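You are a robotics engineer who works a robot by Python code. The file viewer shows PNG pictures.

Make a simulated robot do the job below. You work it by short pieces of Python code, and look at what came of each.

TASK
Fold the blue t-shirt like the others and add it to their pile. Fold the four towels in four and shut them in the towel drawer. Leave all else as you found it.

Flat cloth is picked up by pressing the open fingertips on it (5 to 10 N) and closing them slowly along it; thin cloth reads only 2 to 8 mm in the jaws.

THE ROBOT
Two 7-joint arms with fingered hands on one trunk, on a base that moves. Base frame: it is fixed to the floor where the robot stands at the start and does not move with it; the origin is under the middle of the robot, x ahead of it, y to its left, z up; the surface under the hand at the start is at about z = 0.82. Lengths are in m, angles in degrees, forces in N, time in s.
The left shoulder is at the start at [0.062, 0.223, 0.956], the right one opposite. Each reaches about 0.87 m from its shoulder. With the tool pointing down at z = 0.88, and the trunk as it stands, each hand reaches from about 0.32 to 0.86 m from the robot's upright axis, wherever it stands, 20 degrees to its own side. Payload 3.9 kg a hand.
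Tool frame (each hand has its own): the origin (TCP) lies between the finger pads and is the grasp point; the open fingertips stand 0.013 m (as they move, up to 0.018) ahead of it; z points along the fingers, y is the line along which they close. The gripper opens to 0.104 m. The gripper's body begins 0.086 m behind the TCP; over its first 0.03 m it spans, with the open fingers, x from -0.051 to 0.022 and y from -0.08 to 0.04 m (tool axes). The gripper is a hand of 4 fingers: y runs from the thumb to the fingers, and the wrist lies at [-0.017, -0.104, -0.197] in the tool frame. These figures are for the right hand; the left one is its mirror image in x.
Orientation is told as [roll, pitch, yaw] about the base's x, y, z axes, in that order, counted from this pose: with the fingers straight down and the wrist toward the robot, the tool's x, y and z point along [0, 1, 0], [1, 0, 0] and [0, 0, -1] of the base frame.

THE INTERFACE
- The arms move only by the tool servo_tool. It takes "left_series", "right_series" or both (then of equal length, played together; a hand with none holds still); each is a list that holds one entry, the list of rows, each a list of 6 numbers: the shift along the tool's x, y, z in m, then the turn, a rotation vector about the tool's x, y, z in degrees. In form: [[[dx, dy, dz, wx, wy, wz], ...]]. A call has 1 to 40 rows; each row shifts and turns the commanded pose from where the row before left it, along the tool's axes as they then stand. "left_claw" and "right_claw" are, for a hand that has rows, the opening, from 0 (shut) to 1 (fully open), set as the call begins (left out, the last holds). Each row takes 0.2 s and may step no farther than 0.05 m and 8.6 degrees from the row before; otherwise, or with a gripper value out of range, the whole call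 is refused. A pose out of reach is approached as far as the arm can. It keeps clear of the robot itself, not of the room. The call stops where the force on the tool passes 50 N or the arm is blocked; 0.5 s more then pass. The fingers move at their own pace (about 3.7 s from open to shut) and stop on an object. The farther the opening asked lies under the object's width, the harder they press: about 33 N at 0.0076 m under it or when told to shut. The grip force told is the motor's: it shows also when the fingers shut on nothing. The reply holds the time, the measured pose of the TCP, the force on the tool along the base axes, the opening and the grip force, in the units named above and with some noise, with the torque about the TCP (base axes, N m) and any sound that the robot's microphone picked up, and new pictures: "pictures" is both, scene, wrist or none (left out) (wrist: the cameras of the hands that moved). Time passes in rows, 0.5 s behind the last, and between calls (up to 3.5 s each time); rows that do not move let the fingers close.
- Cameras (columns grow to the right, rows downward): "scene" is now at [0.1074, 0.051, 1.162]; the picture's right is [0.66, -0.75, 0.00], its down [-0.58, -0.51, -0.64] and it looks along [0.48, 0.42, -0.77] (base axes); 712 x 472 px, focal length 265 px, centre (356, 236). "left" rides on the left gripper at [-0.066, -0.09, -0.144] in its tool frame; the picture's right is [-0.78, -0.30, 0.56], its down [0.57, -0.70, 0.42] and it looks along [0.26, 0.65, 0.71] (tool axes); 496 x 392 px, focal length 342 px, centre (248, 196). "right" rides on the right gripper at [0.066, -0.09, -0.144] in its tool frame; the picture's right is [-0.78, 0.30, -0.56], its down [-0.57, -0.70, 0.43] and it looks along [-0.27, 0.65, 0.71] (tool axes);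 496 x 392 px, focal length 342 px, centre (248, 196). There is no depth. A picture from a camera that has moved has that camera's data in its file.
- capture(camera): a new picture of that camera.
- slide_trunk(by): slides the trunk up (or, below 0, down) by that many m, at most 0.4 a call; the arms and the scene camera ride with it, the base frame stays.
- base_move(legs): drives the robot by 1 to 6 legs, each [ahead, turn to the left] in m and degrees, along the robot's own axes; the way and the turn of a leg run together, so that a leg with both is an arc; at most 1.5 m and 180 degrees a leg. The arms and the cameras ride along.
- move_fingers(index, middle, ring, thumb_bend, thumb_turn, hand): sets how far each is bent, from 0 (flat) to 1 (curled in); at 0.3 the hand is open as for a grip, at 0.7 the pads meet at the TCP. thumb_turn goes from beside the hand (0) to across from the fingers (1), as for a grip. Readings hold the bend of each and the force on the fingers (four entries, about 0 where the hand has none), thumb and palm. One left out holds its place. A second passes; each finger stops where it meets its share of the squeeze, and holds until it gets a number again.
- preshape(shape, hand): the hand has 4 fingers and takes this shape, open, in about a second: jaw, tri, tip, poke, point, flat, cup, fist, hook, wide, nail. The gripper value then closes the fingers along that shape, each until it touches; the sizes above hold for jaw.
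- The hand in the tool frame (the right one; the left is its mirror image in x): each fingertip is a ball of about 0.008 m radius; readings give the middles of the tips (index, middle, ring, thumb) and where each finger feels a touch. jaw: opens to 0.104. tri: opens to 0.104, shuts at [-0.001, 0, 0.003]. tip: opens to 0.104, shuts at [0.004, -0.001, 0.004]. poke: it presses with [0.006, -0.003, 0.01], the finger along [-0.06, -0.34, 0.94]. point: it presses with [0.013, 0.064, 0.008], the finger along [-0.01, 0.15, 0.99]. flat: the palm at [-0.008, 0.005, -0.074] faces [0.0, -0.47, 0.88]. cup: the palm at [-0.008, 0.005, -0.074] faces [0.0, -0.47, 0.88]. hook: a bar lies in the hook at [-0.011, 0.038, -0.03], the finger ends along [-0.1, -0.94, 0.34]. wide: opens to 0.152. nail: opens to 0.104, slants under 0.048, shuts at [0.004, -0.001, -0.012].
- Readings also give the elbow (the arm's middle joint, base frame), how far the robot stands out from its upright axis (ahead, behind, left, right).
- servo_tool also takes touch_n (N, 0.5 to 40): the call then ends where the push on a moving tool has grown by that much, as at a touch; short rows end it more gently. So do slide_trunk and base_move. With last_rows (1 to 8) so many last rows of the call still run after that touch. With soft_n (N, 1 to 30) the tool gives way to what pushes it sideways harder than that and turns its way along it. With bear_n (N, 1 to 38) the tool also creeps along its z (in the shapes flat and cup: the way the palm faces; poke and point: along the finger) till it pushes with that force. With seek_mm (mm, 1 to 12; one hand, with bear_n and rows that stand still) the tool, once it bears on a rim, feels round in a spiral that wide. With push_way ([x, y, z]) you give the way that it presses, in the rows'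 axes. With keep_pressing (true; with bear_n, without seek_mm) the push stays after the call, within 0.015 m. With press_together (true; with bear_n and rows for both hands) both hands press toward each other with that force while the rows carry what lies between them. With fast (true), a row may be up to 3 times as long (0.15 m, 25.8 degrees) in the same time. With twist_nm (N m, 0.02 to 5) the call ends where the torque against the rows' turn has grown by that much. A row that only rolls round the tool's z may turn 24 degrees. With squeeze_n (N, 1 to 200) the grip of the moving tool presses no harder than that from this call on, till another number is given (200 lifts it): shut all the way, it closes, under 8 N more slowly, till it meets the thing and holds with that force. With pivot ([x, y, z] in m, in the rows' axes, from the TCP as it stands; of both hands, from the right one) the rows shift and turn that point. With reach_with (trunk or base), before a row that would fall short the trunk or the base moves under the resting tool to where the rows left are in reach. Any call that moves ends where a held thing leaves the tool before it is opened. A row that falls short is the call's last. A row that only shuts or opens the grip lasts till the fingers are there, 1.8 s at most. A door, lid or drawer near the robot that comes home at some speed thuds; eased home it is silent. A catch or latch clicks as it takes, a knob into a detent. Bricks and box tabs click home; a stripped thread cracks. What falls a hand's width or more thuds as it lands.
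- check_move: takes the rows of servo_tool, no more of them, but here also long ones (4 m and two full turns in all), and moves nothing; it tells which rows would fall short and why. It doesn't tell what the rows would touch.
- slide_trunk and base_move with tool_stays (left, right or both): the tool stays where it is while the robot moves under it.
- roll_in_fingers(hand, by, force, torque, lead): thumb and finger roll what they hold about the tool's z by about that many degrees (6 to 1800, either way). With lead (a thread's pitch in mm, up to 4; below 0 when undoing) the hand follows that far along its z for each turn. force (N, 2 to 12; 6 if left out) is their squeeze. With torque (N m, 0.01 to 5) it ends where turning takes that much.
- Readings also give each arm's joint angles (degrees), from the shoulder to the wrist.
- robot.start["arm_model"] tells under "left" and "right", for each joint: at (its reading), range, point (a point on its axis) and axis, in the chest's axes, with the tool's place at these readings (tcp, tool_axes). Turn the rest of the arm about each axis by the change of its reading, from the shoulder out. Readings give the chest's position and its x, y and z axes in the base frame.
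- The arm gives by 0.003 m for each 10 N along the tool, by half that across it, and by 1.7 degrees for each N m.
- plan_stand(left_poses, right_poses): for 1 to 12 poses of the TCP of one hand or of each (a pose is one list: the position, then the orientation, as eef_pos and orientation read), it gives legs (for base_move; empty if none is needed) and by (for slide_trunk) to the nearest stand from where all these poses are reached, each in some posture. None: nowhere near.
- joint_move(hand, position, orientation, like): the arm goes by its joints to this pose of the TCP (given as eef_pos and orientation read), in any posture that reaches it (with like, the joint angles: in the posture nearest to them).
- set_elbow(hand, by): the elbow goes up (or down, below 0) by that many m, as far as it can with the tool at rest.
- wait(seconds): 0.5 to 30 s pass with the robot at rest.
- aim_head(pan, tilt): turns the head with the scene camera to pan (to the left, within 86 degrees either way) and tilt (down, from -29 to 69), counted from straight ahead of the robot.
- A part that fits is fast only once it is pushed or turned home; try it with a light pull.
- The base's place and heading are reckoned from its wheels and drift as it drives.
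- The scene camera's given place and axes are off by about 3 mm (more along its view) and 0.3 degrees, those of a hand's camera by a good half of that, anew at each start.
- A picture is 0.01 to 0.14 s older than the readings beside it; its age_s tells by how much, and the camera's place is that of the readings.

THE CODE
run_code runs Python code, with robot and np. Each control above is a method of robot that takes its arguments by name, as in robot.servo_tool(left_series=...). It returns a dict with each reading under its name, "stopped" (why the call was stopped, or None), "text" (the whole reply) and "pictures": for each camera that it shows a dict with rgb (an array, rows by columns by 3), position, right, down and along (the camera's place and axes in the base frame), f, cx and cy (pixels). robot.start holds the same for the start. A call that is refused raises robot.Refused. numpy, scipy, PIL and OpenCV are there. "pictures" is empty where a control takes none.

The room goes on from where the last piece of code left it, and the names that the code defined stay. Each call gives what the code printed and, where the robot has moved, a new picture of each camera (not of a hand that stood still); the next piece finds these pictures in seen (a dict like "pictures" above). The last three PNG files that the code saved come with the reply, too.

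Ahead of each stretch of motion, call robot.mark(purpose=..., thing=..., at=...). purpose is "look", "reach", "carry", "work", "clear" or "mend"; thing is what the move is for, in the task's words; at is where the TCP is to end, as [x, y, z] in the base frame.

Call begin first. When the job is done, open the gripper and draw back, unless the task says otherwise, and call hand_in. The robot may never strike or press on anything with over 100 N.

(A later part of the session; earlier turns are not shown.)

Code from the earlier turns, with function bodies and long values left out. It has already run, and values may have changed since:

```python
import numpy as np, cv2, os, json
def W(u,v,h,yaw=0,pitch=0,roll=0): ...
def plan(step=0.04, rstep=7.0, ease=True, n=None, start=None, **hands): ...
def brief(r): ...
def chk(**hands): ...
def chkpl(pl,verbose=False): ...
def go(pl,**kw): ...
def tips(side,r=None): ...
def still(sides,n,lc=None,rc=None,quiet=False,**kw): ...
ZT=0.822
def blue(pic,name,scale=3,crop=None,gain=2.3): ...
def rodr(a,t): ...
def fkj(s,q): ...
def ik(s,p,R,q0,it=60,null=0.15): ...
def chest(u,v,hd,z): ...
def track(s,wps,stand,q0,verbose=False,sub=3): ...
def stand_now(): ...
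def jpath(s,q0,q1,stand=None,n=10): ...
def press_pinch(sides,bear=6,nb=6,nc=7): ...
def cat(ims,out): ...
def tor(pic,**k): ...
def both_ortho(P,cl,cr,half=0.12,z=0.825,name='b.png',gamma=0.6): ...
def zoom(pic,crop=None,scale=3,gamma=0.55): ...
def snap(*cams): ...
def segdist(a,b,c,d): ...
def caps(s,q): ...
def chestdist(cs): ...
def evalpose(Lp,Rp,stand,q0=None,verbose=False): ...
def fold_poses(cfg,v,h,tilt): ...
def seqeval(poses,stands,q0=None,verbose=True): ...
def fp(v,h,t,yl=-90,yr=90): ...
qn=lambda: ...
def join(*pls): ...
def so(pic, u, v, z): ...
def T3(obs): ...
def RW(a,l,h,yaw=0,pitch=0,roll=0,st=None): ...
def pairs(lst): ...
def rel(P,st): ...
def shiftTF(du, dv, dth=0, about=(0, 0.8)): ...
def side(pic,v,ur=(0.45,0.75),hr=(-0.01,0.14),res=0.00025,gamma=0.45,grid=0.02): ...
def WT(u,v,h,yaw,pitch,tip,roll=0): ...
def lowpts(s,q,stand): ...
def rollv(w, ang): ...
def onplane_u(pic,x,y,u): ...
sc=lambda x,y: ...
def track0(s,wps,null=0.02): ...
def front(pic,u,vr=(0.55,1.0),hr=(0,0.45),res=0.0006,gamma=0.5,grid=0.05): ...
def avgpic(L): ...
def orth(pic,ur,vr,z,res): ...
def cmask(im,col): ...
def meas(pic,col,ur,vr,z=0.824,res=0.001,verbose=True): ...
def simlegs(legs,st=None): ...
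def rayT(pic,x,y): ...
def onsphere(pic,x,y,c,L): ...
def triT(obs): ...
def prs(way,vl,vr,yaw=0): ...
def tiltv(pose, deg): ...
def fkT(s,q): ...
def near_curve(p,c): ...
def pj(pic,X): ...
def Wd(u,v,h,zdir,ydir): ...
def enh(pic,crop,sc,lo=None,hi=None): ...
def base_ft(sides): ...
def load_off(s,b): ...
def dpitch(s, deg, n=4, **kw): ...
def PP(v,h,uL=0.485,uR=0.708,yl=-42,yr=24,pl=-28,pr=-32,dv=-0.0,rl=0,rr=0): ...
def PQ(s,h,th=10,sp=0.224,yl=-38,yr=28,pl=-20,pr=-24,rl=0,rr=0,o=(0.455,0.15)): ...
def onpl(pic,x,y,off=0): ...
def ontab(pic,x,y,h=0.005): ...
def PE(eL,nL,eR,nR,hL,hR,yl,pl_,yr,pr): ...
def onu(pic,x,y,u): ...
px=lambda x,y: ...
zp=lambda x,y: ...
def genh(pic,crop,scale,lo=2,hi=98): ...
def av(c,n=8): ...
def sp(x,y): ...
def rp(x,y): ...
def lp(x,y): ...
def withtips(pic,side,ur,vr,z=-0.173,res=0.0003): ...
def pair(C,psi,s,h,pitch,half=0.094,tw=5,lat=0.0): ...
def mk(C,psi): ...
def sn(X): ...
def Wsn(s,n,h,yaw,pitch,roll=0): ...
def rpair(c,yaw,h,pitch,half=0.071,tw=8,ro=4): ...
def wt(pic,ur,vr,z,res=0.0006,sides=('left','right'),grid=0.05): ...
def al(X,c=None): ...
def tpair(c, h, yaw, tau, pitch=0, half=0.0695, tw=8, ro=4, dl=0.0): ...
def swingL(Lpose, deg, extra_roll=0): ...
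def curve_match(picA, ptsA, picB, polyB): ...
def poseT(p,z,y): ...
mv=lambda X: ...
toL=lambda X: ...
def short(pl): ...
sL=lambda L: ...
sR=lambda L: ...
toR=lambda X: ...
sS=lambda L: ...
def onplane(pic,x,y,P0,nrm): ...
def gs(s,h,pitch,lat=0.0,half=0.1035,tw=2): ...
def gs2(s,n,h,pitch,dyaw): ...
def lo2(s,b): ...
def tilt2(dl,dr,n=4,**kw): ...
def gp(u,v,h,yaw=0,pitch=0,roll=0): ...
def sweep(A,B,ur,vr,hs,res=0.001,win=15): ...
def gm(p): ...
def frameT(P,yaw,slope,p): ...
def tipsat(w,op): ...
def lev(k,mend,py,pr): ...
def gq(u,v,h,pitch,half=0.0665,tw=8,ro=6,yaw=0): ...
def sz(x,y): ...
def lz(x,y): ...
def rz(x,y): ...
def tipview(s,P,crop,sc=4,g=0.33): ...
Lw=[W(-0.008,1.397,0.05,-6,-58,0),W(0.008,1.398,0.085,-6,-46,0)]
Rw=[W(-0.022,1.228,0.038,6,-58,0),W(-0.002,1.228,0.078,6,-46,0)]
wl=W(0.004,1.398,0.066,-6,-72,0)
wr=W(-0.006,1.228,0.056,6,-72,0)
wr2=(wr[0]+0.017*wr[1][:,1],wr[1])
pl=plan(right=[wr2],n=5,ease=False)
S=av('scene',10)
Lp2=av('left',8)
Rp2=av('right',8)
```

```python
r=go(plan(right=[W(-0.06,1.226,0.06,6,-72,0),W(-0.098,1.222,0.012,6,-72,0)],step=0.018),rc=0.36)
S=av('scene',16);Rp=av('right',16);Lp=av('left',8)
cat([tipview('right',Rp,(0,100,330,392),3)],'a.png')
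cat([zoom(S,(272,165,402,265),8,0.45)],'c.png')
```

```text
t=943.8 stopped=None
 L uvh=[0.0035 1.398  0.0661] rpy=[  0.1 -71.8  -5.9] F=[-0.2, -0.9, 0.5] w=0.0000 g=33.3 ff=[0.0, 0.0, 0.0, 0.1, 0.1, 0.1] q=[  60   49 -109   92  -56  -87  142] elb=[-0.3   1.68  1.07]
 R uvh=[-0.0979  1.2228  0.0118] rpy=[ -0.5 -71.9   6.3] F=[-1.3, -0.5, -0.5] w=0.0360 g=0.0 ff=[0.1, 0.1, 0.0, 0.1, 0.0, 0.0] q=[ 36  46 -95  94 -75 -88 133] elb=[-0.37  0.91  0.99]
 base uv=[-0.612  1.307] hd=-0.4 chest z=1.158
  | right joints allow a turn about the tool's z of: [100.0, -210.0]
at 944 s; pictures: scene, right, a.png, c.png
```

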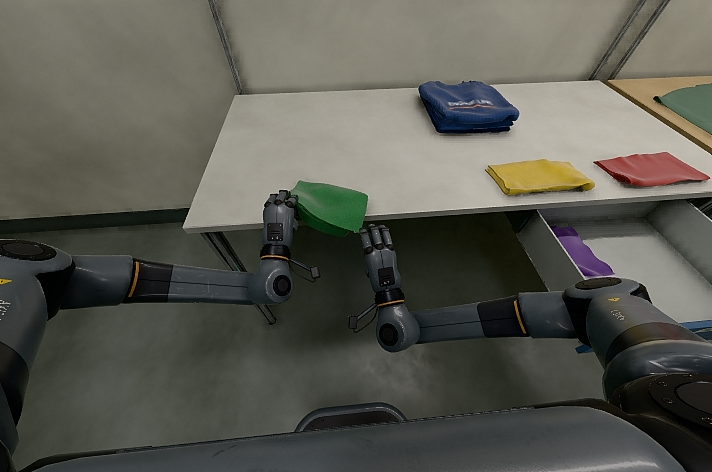

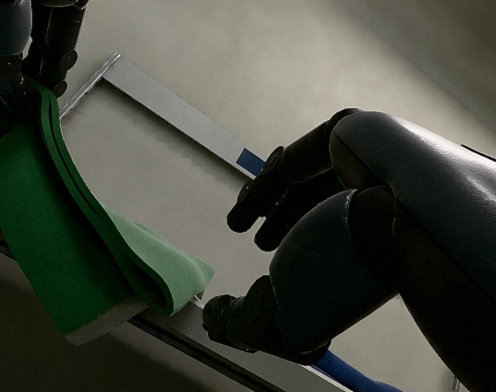

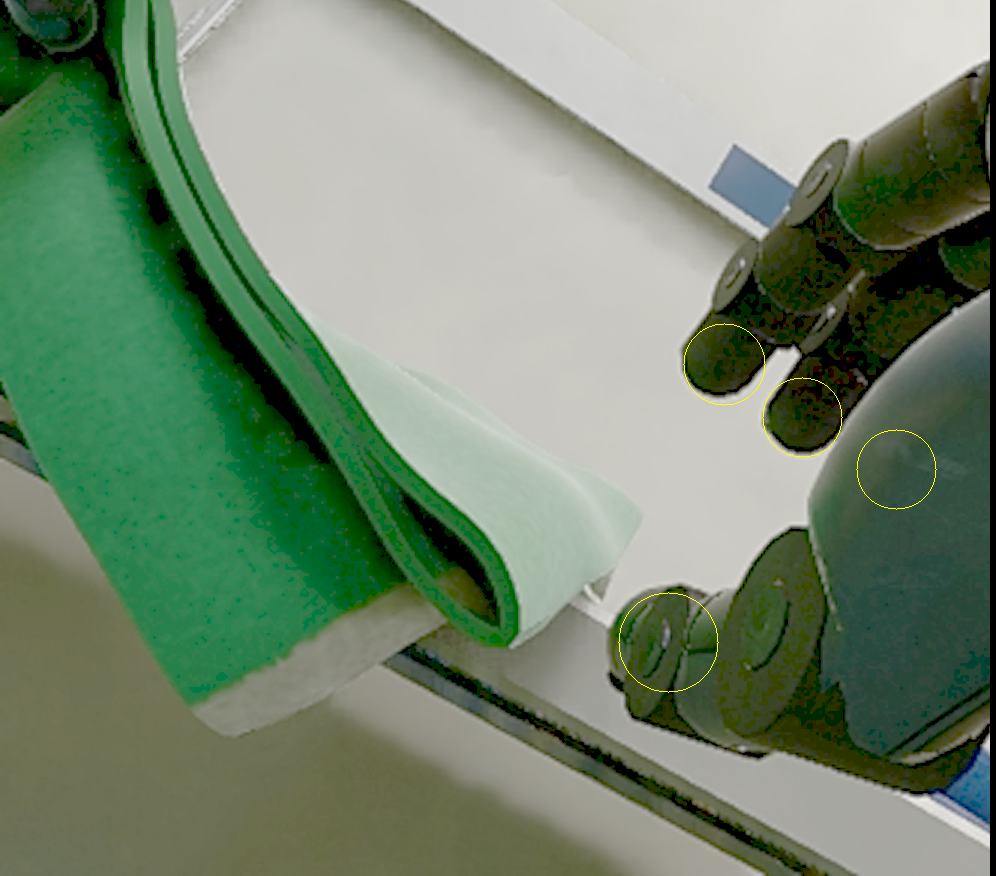

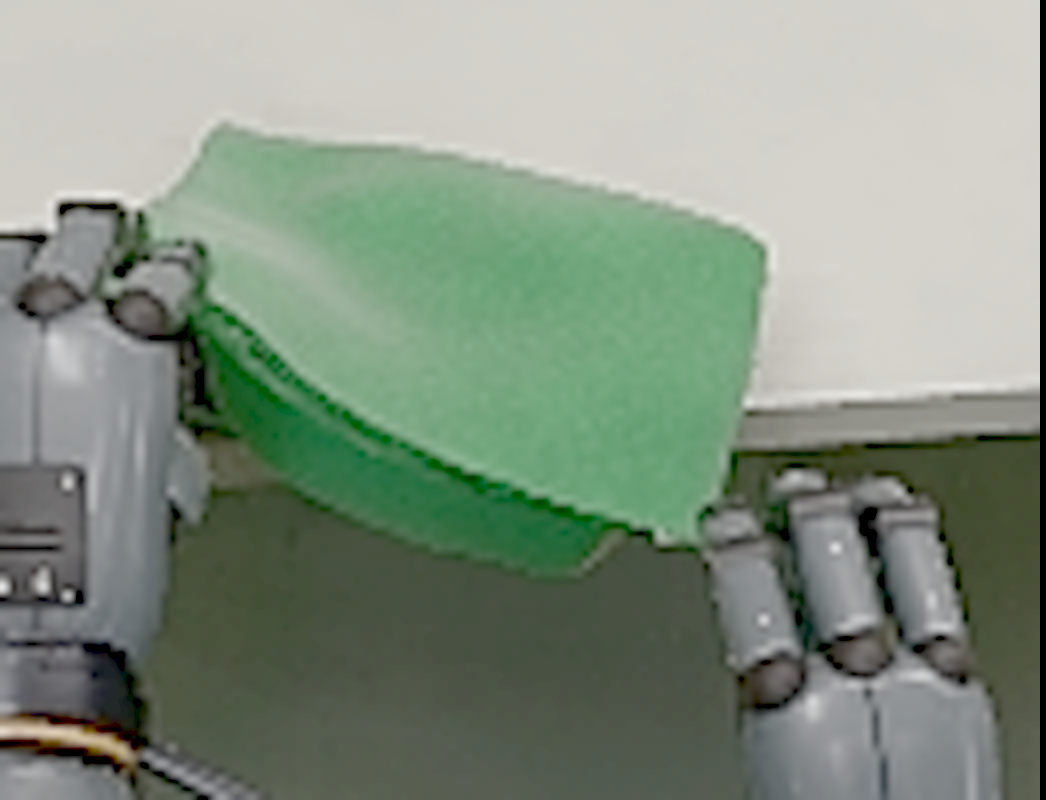

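```python
Sc=dict(S);Sc['cx']=S['cx']-4.5;Sc['cy']=S['cy']-2.5
def sz(x,y): return (Sc,272+x/8-0.5,165+y/8-0.5)
def rz(x,y): return (Rp,x/3-0.5,100+y/3-0.5)
print('table edge',[onu(*rz(*p),-0.005) for p in [(570,603),(940,805)]],ontab(*sz(900,398),0))
Rc_=dict(Rp);Rc_['position']=np.array(Rp['position'])+[0,0,0.008]
def rc(x,y): return (Rc_,x/3-0.5,100+y/3-0.5)
print('tube tip',triT([sz(690,545),rc(515,645)]),triT([sz(690,545),rz(515,645)]))
print('far corner',triT([sz(575,573),rc(232,737)]))
top=[rc(*p)[1:] for p in [(300,315),(350,390),(400,455),(460,510),(505,570),(520,630)]]
low=[rc(*p)[1:] for p in [(280,400),(330,460),(380,535),(420,595),(460,632),(505,648)]]
print(curve_match(Sc,[sz(*p)[1:] for p in [(500,485),(570,505),(620,520),(655,527)]],Rc_,top))
for u in (-0.06,-0.07): print([onu(Rp,*p,u).round(3).tolist() for p in low[2:]],[onu(Rp,*p,u).round(3).tolist() for p in top[2:]])
for u in (-0.02,-0.035,-0.05): print(u,[onu(*rz(*p),u).round(3).tolist() for p in [(445,622),(385,660),(310,707),(232,737)]])
```

```text
table edge [array([-0.005 ,  1.2202, -0.0107]), array([-0.005 ,  1.1045, -0.0069])] [-0.0061  1.1602  0.    ]
tube tip (array([-0.0495,  1.2357, -0.0181]), [0.0014, 0.0014]) (array([-0.0434,  1.2348, -0.026 ]), [0.0015, 0.0015])
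far corner (array([-0.0264,  1.2727, -0.0586]), [0.0023, 0.0023])
[[-4.2700e-02  1.2989e+00  1.2400e-02]
 [-4.5500e-02  1.2764e+00  3.0000e-03]
 [-5.0200e-02  1.2607e+00 -8.0000e-04]
 [-5.0800e-02  1.2489e+00 -5.1000e-03]]
[[-0.06, 1.269, -0.022], [-0.06, 1.256, -0.027], [-0.06, 1.246, -0.029], [-0.06, 1.237, -0.028]] [[-0.06, 1.274, -0.007], [-0.06, 1.259, -0.01], [-0.06, 1.245, -0.016], [-0.06, 1.237, -0.024]]
[[-0.07, 1.269, -0.022], [-0.07, 1.257, -0.027], [-0.07, 1.248, -0.029], [-0.07, 1.239, -0.028]] [[-0.07, 1.274, -0.008], [-0.07, 1.259, -0.011], [-0.07, 1.246, -0.016], [-0.07, 1.238, -0.024]]
-0.02 [[-0.02, 1.246, -0.029], [-0.02, 1.252, -0.041], [-0.02, 1.26, -0.056], [-0.02, 1.27, -0.068]]
-0.035 [[-0.035, 1.247, -0.029], [-0.035, 1.254, -0.041], [-0.035, 1.261, -0.054], [-0.035, 1.27, -0.065]]
-0.05 [[-0.05, 1.249, -0.029], [-0.05, 1.255, -0.04], [-0.05, 1.262, -0.053], [-0.05, 1.27, -0.063]]
at 944 s; pictures: none, as the robot has not moved
```

```python
r=go(plan(right=[W(-0.07,1.246,-0.009,6,-72,0),W(-0.031,1.252,-0.0105,6,-72,0)],step=0.012))
S=av('scene',8);Rp=av('right',12)
cat([tipview('right',Rp,(30,130,330,392),3.3)],'a.png')
print(tips('right')-[0,0,ZT])
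```

```text
t=945.9 stopped=None
 L uvh=[0.0035 1.398  0.0661] rpy=[  0.1 -71.8  -5.9] F=[-0.4, -1.1, 0.7] w=0.0000 g=32.6 ff=[0.0, 0.0, 0.1, 0.1, 0.0, 0.0] q=[  60   49 -109   92  -56  -87  142] elb=[-0.3   1.68  1.07]
 R uvh=[-0.0306  1.252  -0.0103] rpy=[  0.8 -72.2   5.4] F=[-1.5, -0.6, -0.6] w=0.0360 g=0.1 ff=[0.0, 0.1, 0.0, 0.1, 0.0, 0.0] q=[ 40  36 -93  77 -72 -82 139] elb=[-0.35  0.95  0.97]
 base uv=[-0.612  1.307] hd=-0.4 chest z=1.159
  | right joints allow a turn about the tool's z of: [70.0, -220.0]
[[-0.01949471  1.26202792  0.01314842]
 [-0.01711728  1.24246859  0.01350984]
 [-0.01936051  1.22089606  0.01425414]
 [-0.03572896  1.25152629 -0.03742761]]
at 946 s; pictures: scene, right, a.png
```

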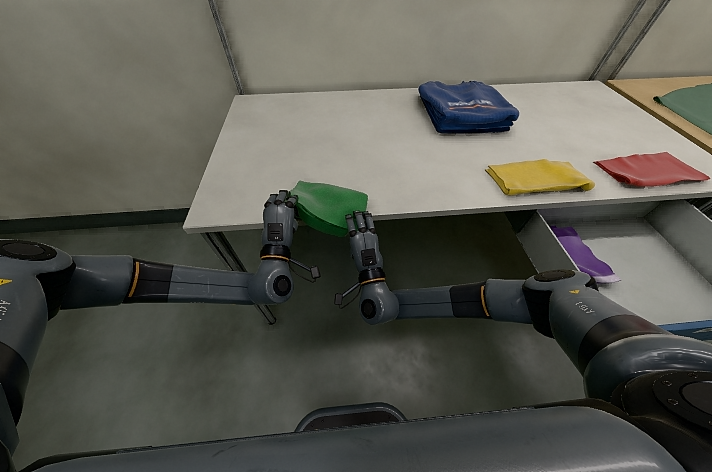

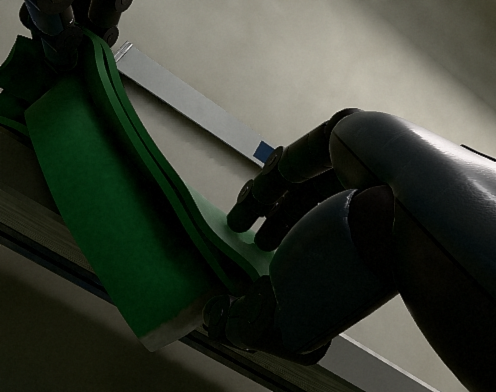

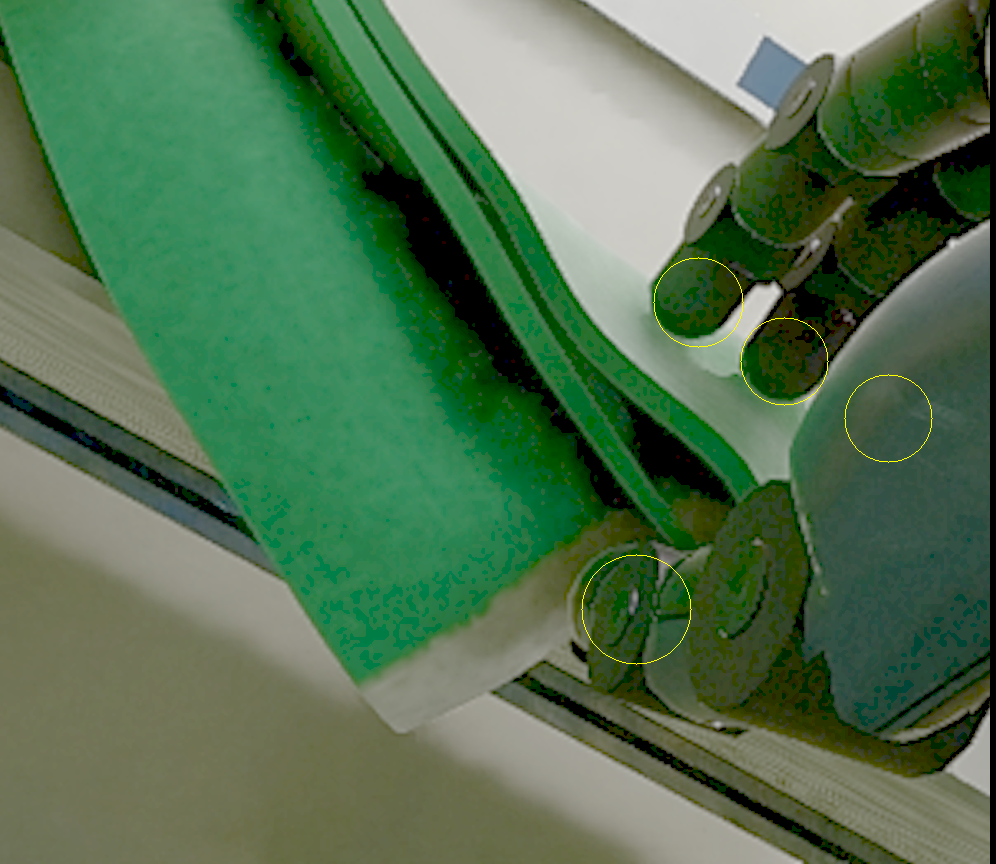

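```python
pl=plan(right=[W(-0.037,1.252,-0.005,6,-72,0)],n=5,ease=False);pl['right']+=[pl['right'][-1]]*4
r=go(pl,rc=0)
t=tips('right');print('thumb-index',np.linalg.norm(t[0]-t[3]).round(4),'thumb-middle',np.linalg.norm(t[1]-t[3]).round(4))
Rp0=av('right',6)
r=go(plan(right=[W(-0.028,1.243,0.025,6,-70,0),W(-0.006,1.232,0.058,6,-62,0)],step=0.012))
t=tips('right');print('thumb-index',np.linalg.norm(t[0]-t[3]).round(4),'thumb-middle',np.linalg.norm(t[1]-t[3]).round(4))
Rp=av('right',10);Lp=av('left',10);S=av('scene',8)
cat([tipview('right',Rp0,(30,130,330,392),2.5),tipview('right',Rp,(30,130,330,392),2.5)],'a.png')
cat([zoom(Lp,None,1.6,0.4),zoom(S,(272,165,402,265),6,0.45)],'c.png')
```

```text
t=948.0 stopped=None
 L uvh=[0.0033 1.3979 0.0661] rpy=[  0.1 -71.8  -5.9] F=[-0.5, -1.3, 0.3] w=0.0000 g=33.1 ff=[0.0, 0.0, 0.0, 0.0, 0.0, 0.0] q=[  60   49 -109   92  -56  -87  142] elb=[-0.3   1.68  1.07]
 R uvh=[-0.037   1.2521 -0.0045] rpy=[  0.8 -72.1   5.4] F=[-1.5, -0.6, -0.3] w=0.0000 g=32.7 ff=[0.1, 0.1, 0.1, 0.0, 0.0, 0.0] q=[ 40  37 -93  79 -72 -83 138] elb=[-0.35  0.95  0.97]
 base uv=[-0.612  1.307] hd=-0.4 chest z=1.159
  | right joints allow a turn about the tool's z of: [80.0, -210.0]
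thumb-index 0.0181 thumb-middle 0.0226
t=950.2 stopped=None
 L uvh=[0.0035 1.3978 0.0661] rpy=[  0.1 -71.8  -5.9] F=[0.0, -1.1, 0.7] w=0.0000 g=32.9 ff=[0.0, 0.0, 0.1, 0.1, 0.0, 0.0] q=[  60   49 -109   92  -56  -87  142] elb=[-0.3   1.68  1.07]
 R uvh=[-0.0054  1.2314  0.0574] rpy=[ -0.7 -61.9   6.5] F=[-1.3, -0.5, -0.9] w=0.0000 g=33.5 ff=[0.0, 0.0, 0.1, 0.0, 0.0, 0.0] q=[ 45  49 -88  97 -59 -72 127] elb=[-0.34  0.9   1.03]
 base uv=[-0.612  1.307] hd=-0.4 chest z=1.159
  | right joints allow a turn about the tool's z of: [130.0, -250.0]
thumb-index 0.0165 thumb-middle 0.0225
at 950 s; pictures: scene, right, a.png, c.png
```

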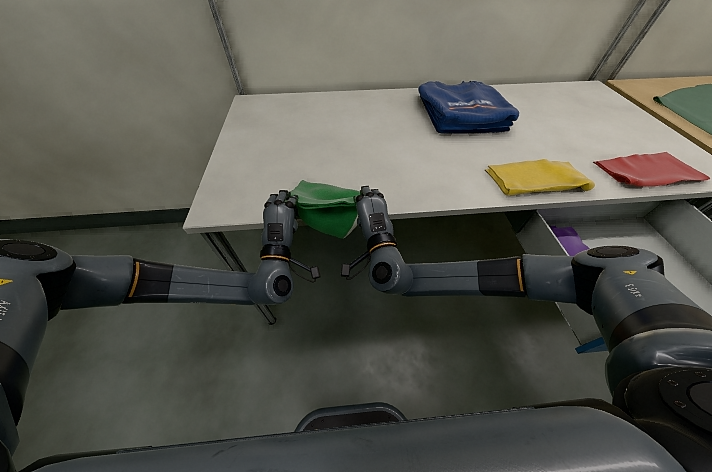

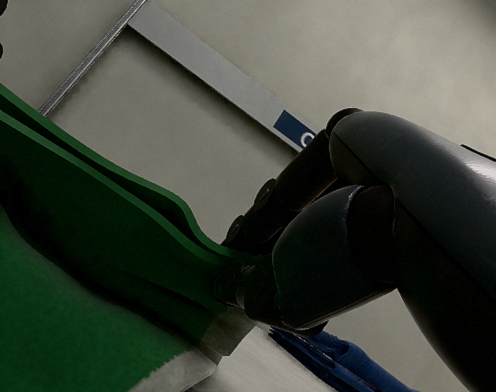

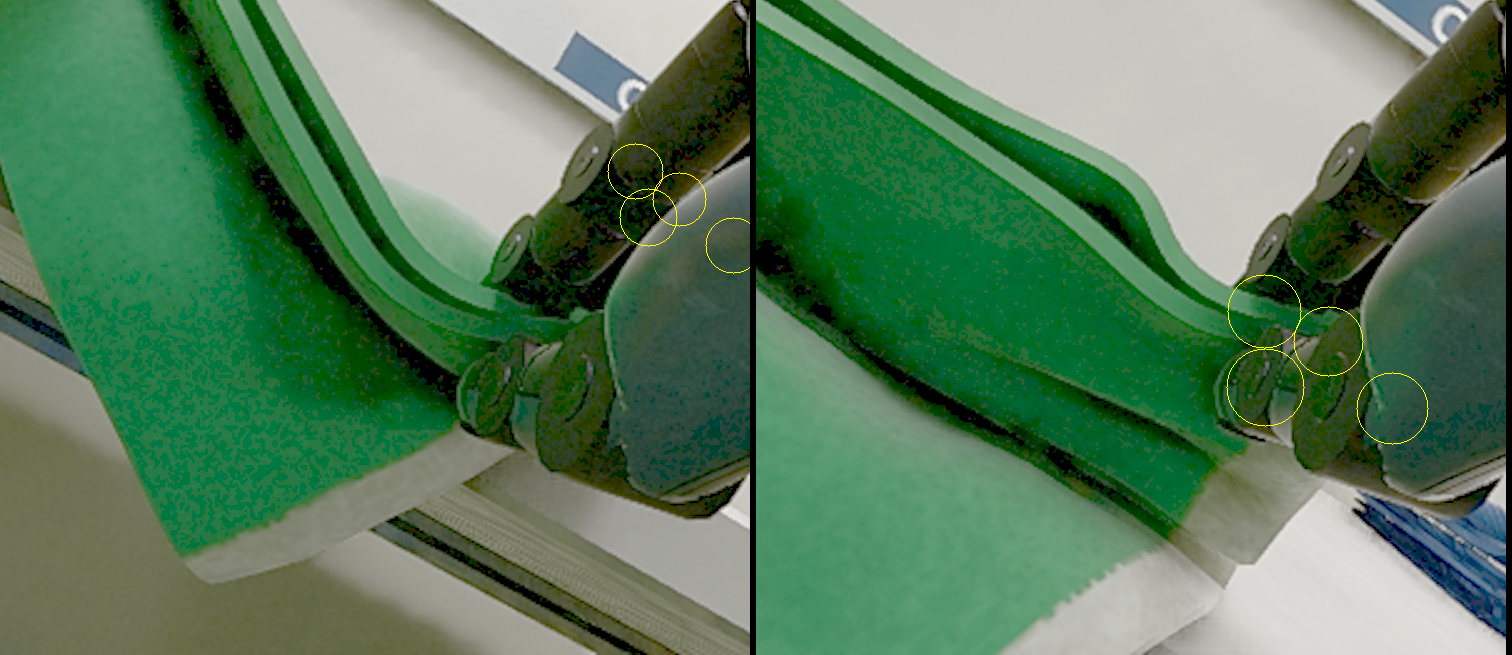

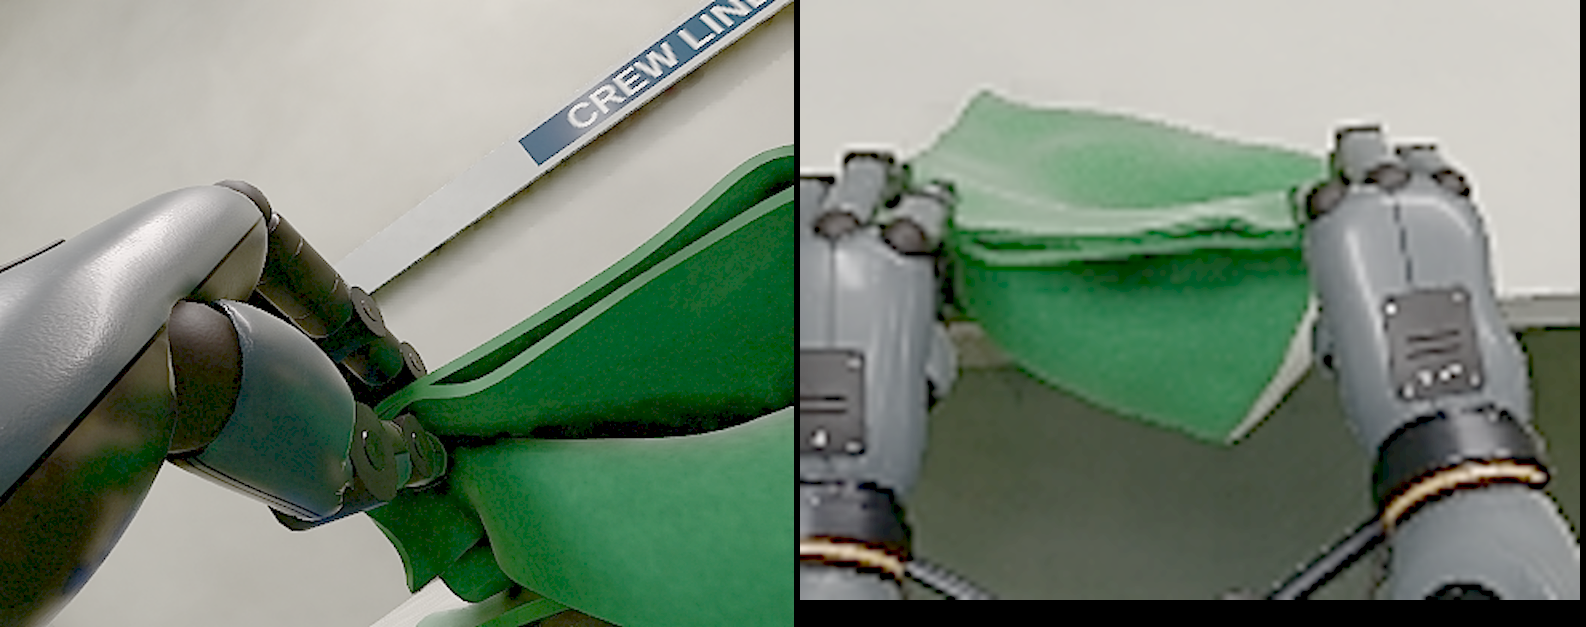

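```python
r=go(plan(left=[W(-0.018,1.398,0.045,-6,-72,0),W(-0.033,1.398,0.018,-6,-72,0)],right=[W(-0.018,1.231,0.052,6,-65,0),W(-0.03,1.231,0.04,6,-68,0)],step=0.012),quiet=True)
Lp0=av('left',6);im0=tipview('left',Lp0,(180,130,496,392),2.4)
r=still(['left'],6,lc=0.32)
Rp=av('right',10);Lp=av('left',12);S=av('scene',8)
cat([im0,tipview('left',Lp,(180,130,496,392),2.4)],'a.png')
cat([zoom(Rp,None,1.6,0.4),zoom(S,(272,165,402,265),6,0.45)],'c.png')
```

```text
t=954.1 stopped=None
 L uvh=[-0.0324  1.3985  0.0185] rpy=[ -0.2 -72.1  -5.9] F=[0.0, -0.8, 0.5] w=0.0357 g=0.1 ff=[0.0, 0.1, 0.0, 0.0, 0.1, 0.0] q=[  55   45 -111   88  -59  -92  144] elb=[-0.31  1.67  1.04]
 R uvh=[-0.0307  1.2312  0.0401] rpy=[  0.2 -67.7   5.7] F=[-1.0, -0.3, -0.6] w=0.0000 g=32.8 ff=[0.1, 0.0, 0.1, 0.0, 0.1, 0.0] q=[ 42  46 -91  94 -66 -78 132] elb=[-0.35  0.91  1.01]
 base uv=[-0.612  1.307] hd=-0.4 chest z=1.159
  | left joints allow a turn about the tool's z of: [140.0, -70.0]
at 954 s; pictures: scene, right, left, a.png, c.png
```

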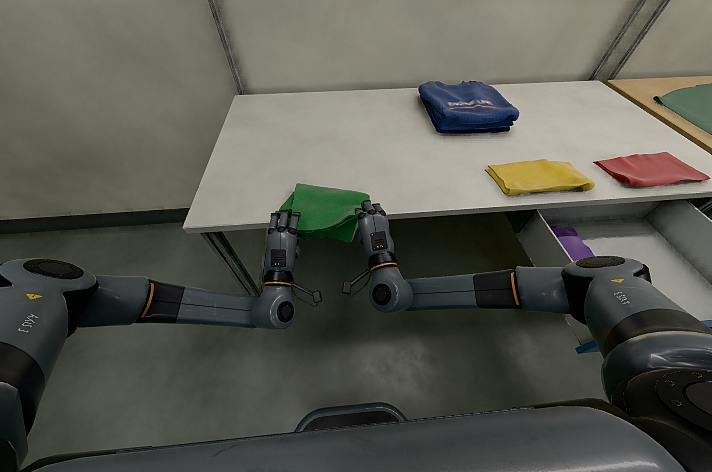

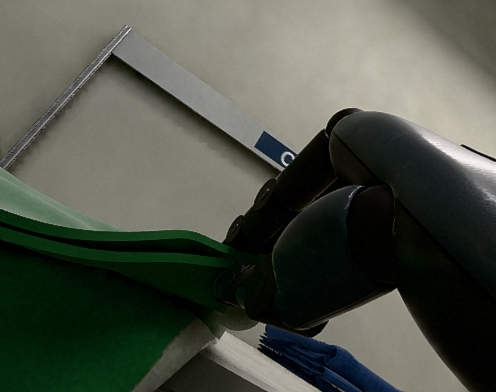

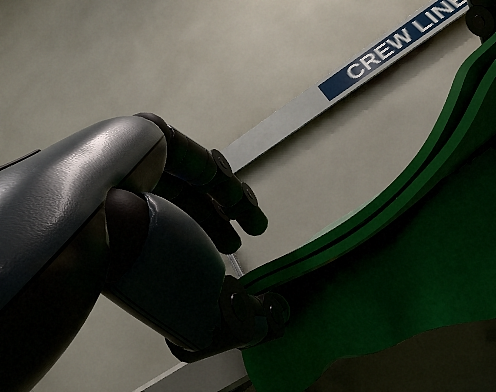

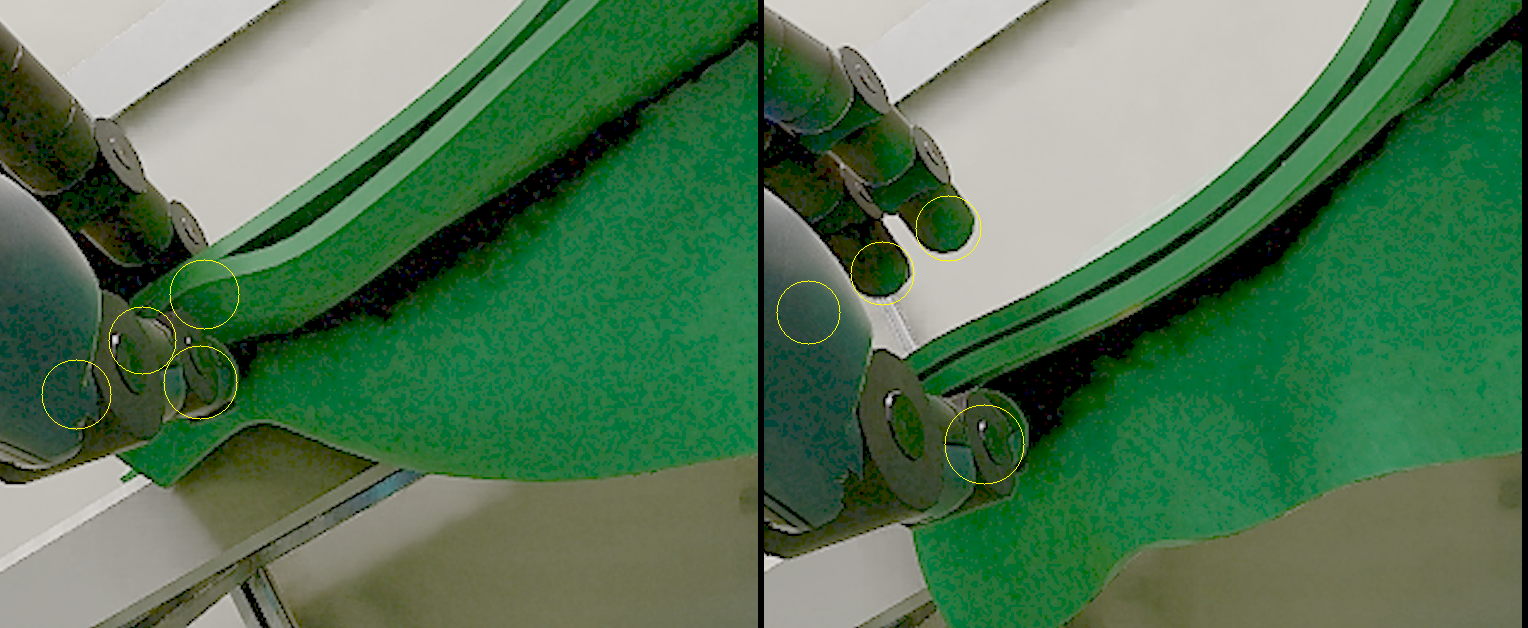

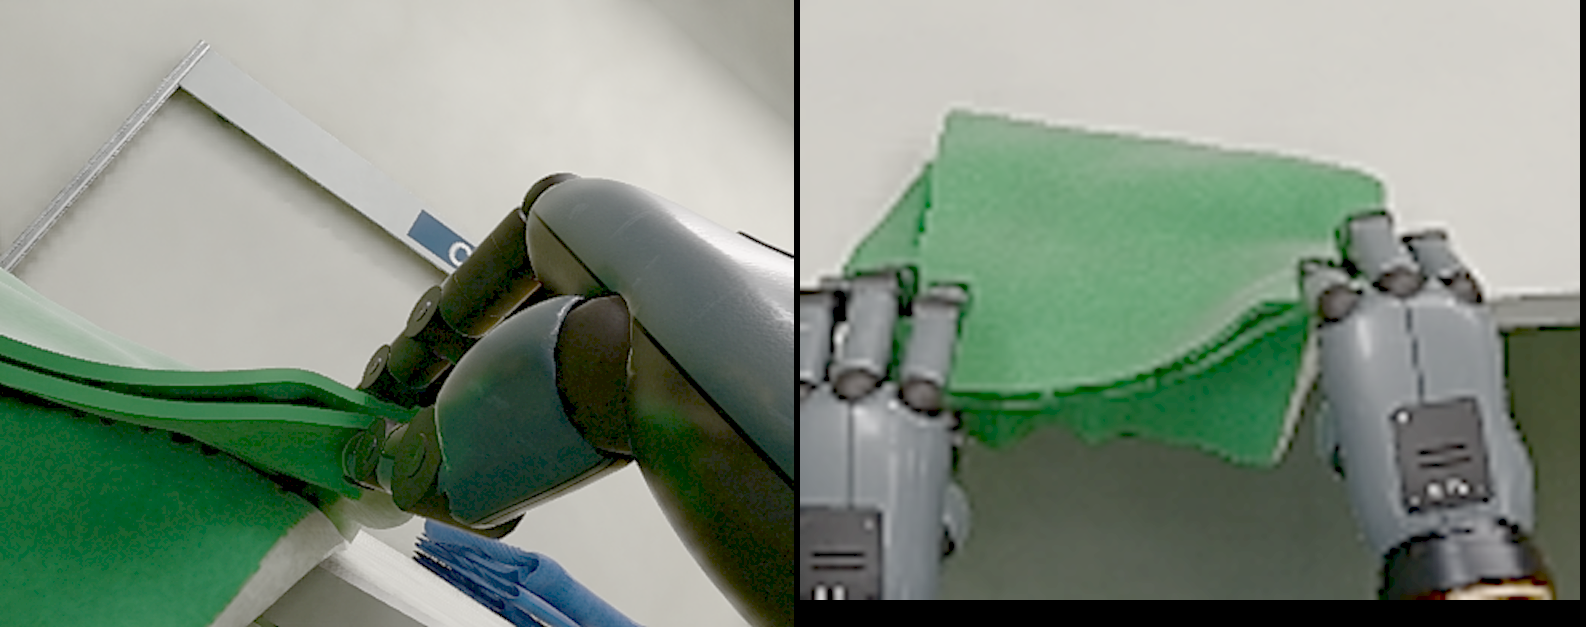

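```python
print(tips('left')-[0,0,ZT])
pl=plan(left=[W(-0.0385,1.398,0.014,-6,-72,0)],n=5,ease=False);pl['left']+=[pl['left'][-1]]*4
r=go(pl,lc=0)
t=tips('left');print('thumb-index',np.linalg.norm(t[0]-t[3]).round(4),'thumb-middle',np.linalg.norm(t[1]-t[3]).round(4))
Lp0=av('left',6);im0=tipview('left',Lp0,(180,130,496,392),2.4)
r=go(plan(left=[W(-0.028,1.398,0.05,-6,-66,0),W(0.0,1.398,0.095,-6,-50,0)],right=[W(-0.018,1.231,0.06,6,-62,0),W(0.0,1.231,0.088,6,-50,0)],step=0.014))
Rp=av('right',10);Lp=av('left',12);S=av('scene',8)
cat([im0,tipview('left',Lp,(180,130,496,392),2.4)],'a.png')
cat([zoom(Rp,None,1.6,0.4),zoom(S,(272,165,402,265),6,0.45)],'c.png')
```

```text
[[-0.02150821  1.38797676  0.04060053]
 [-0.02009465  1.40824056  0.04060358]
 [-0.02126565  1.42948385  0.04241511]
 [-0.03837262  1.39926362 -0.00720333]]
t=956.4 stopped=None
 L uvh=[-0.0386  1.3983  0.0139] rpy=[ -0.2 -72.1  -5.8] F=[-0.2, -1.1, 0.6] w=0.0000 g=33.0 ff=[0.0, 0.0, 0.1, 0.0, 0.1, 0.0] q=[  54   45 -111   88  -60  -93  144] elb=[-0.31  1.67  1.04]
 R uvh=[-0.0308  1.2312  0.0401] rpy=[  0.3 -67.7   5.7] F=[-1.0, -0.1, -0.6] w=0.0000 g=32.3 ff=[0.0, 0.0, 0.0, 0.1, 0.1, 0.0] q=[ 42  46 -91  94 -66 -78 132] elb=[-0.35  0.91  1.01]
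 base uv=[-0.612  1.307] hd=-0.4 chest z=1.159
  | left joints allow a turn about the tool's z of: [140.0, -70.0]
thumb-index 0.019 thumb-middle 0.0185
t=958.7 stopped=None
 L uvh=[1.0000e-04 1.3971e+00 9.5400e-02] rpy=[  0.3 -50.1  -6.2] F=[0.1, -0.7, 0.4] w=0.0000 g=32.6 ff=[0.0, 0.0, 0.1, 0.0, 0.0, 0.1] q=[  67   61 -105  112  -35  -71  129] elb=[-0.31  1.72  1.13]
 R uvh=[-1.0000e-04  1.2311e+00  8.8500e-02] rpy=[ -0.2 -50.3   6.1] F=[-1.3, -0.6, -0.7] w=0.0000 g=33.2 ff=[0.0, 0.0, 0.0, 0.0, 0.0, 0.0] q=[ 49  54 -85 109 -40 -66 116] elb=[-0.34  0.89  1.06]
 base uv=[-0.612  1.307] hd=-0.4 chest z=1.160
  | left joints allow a turn about the tool's z of: [70.0, -150.0]
  | right joints allow a turn about the tool's z of: [60.0, -360.0]
at 959 s; pictures: scene, right, left, a.png, c.png
```

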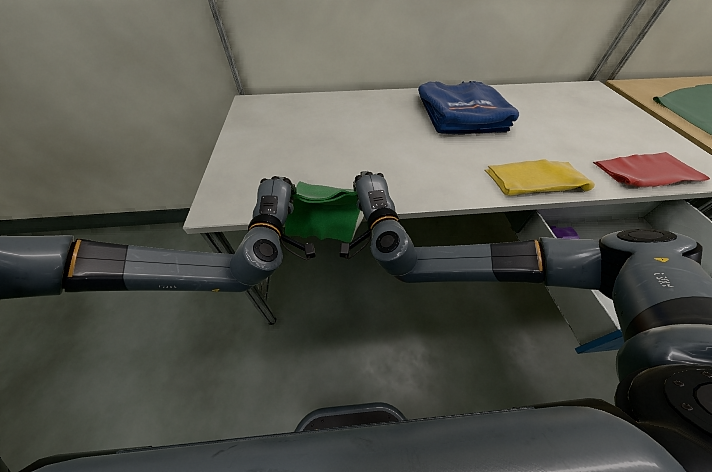

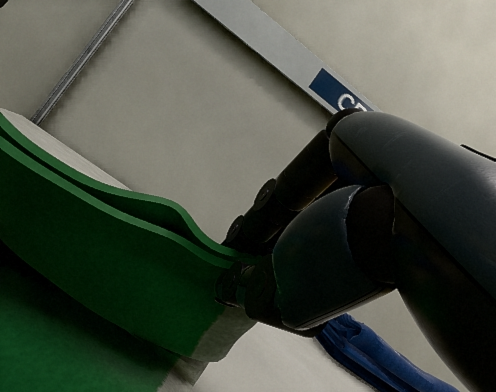

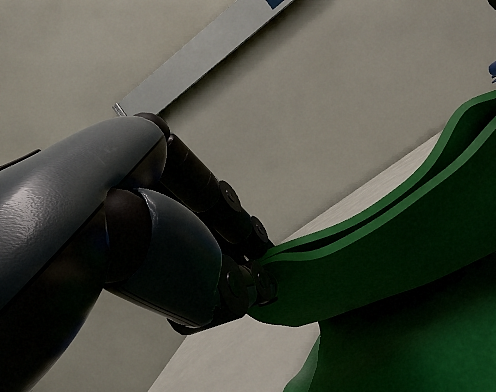

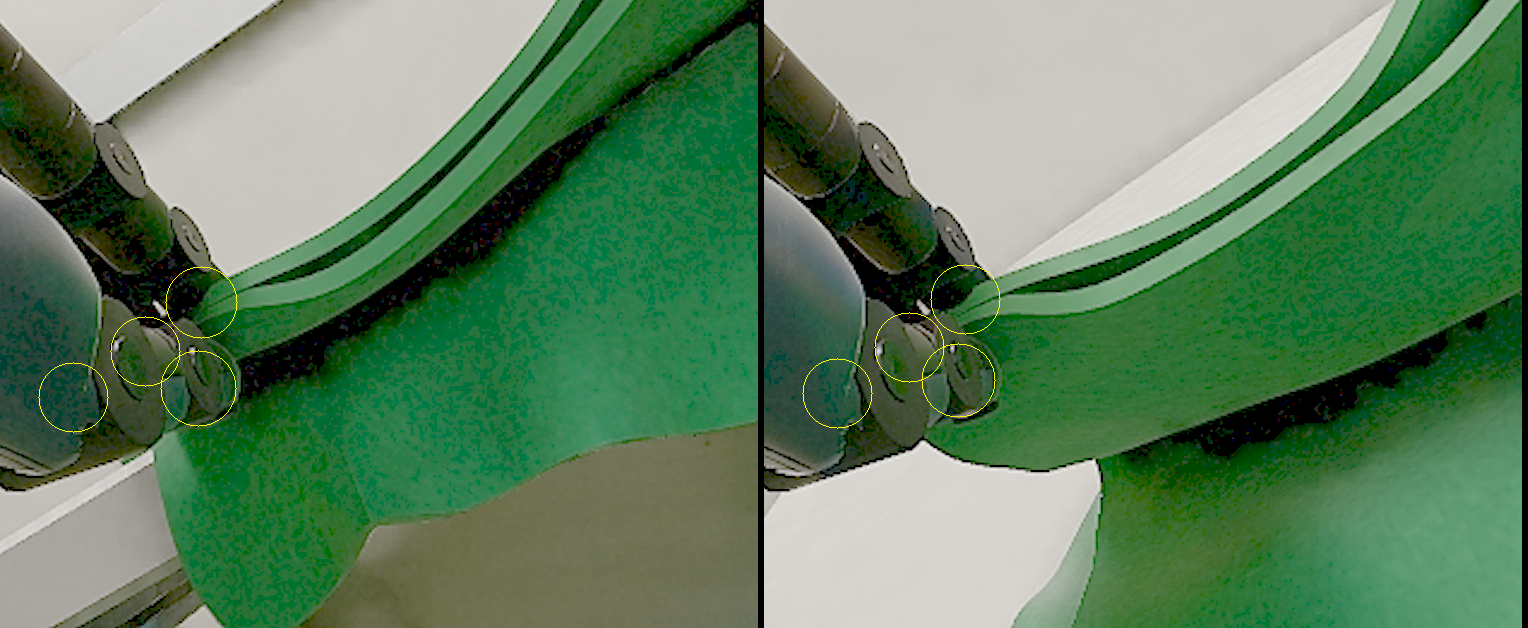

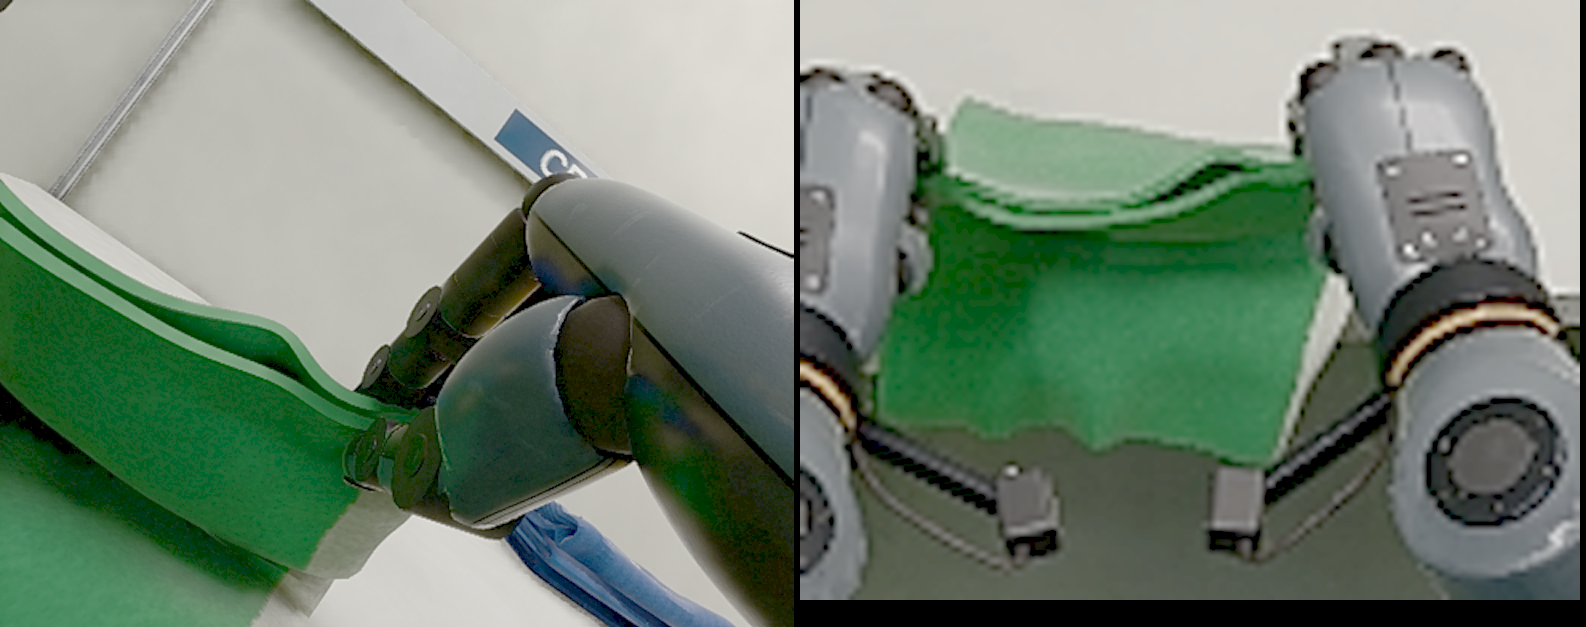

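```python
def hp(u,v,h,pitch,half=0.087,tw=4,ro=1,yaw=0): return gq(u,v,h,pitch,half,tw,ro,yaw)
ps=[hp(0.03,1.314,0.16,-36,0.085,5,0),hp(0.035,1.314,0.24,-22,0.086),hp(0.0,1.314,0.32,-12)]
o=seqeval(ps,[stand_now()]*3,qn())
robot.mark(purpose='carry',thing='green towel',at=list(map(float,ps[-1][1][0])))
r=go(plan(left=[p[0] for p in ps],right=[p[1] for p in ps],step=0.022,rstep=5))
for s in ('left','right'):
    t=tips(s);print(s,'thumb-index',np.linalg.norm(t[0]-t[3]).round(4),'thumb-middle',np.linalg.norm(t[1]-t[3]).round(4))
Rp=av('right',4);Lp=av('left',4);S=av('scene',8)
cat([zoom(S,(250,90,420,260),6,0.45)],'a.png')
cat([zoom(Lp,None,1.6,0.4),zoom(Rp,None,1.6,0.4)],'c.png')
```

```text
(np.float64(-0.6100608175828222), np.float64(1.3013690862561074), np.float64(-0.35275710291423756), np.float64(1.16)) err 0.000 mg 26 chest 0.098 arms 0.014 {'left': [54, 62, -72, 118, -6, -64, 92], 'right': [55, 55, -71, 116, -7, -67, 89]}
(np.float64(-0.6100608175828222), np.float64(1.3013690862561074), np.float64(-0.35275710291423756), np.float64(1.16)) err 0.000 mg 24 chest 0.099 arms 0.018 {'left': [67, 64, -64, 120, 30, -69, 77], 'right': [66, 57, -62, 117, 28, -73, 75]}
(np.float64(-0.6100608175828222), np.float64(1.3013690862561074), np.float64(-0.35275710291423756), np.float64(1.16)) err 0.000 mg 24 chest 0.098 arms 0.020 {'left': [79, 67, -57, 120, 57, -79, 69], 'right': [83, 62, -61, 118, 56, -80, 72]}
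t=962.0 stopped=None
 L uvh=[4.0000e-04 1.4011e+00 3.1950e-01] rpy=[ -0.4 -11.8  -4.4] F=[0.0, -2.8, 0.0] w=0.0000 g=33.2 ff=[0.0, 0.1, 0.0, 0.1, 0.0, 0.0] q=[108  75 -91 122  66 -63  77] elb=[-0.35  1.72  1.31]
 R uvh=[-3.0000e-04  1.2274e+00  3.1930e-01] rpy=[  0.2 -11.8   4.1] F=[-1.2, 1.2, -0.3] w=0.0000 g=32.7 ff=[0.0, 0.0, 0.0, 0.0, 0.0, 0.0] q=[ 84  63 -62 118  57 -80  72] elb=[-0.3   0.9   1.22]
 base uv=[-0.612  1.307] hd=-0.4 chest z=1.159
  | left joints allow a turn about the tool's z of: [210.0, -50.0]
  | right joints allow a turn about the tool's z of: [50.0, -170.0]
left thumb-index 0.0155 thumb-middle 0.0174
right thumb-index 0.0176 thumb-middle 0.0217
at 962 s; pictures: scene, right, left, a.png, c.png
```

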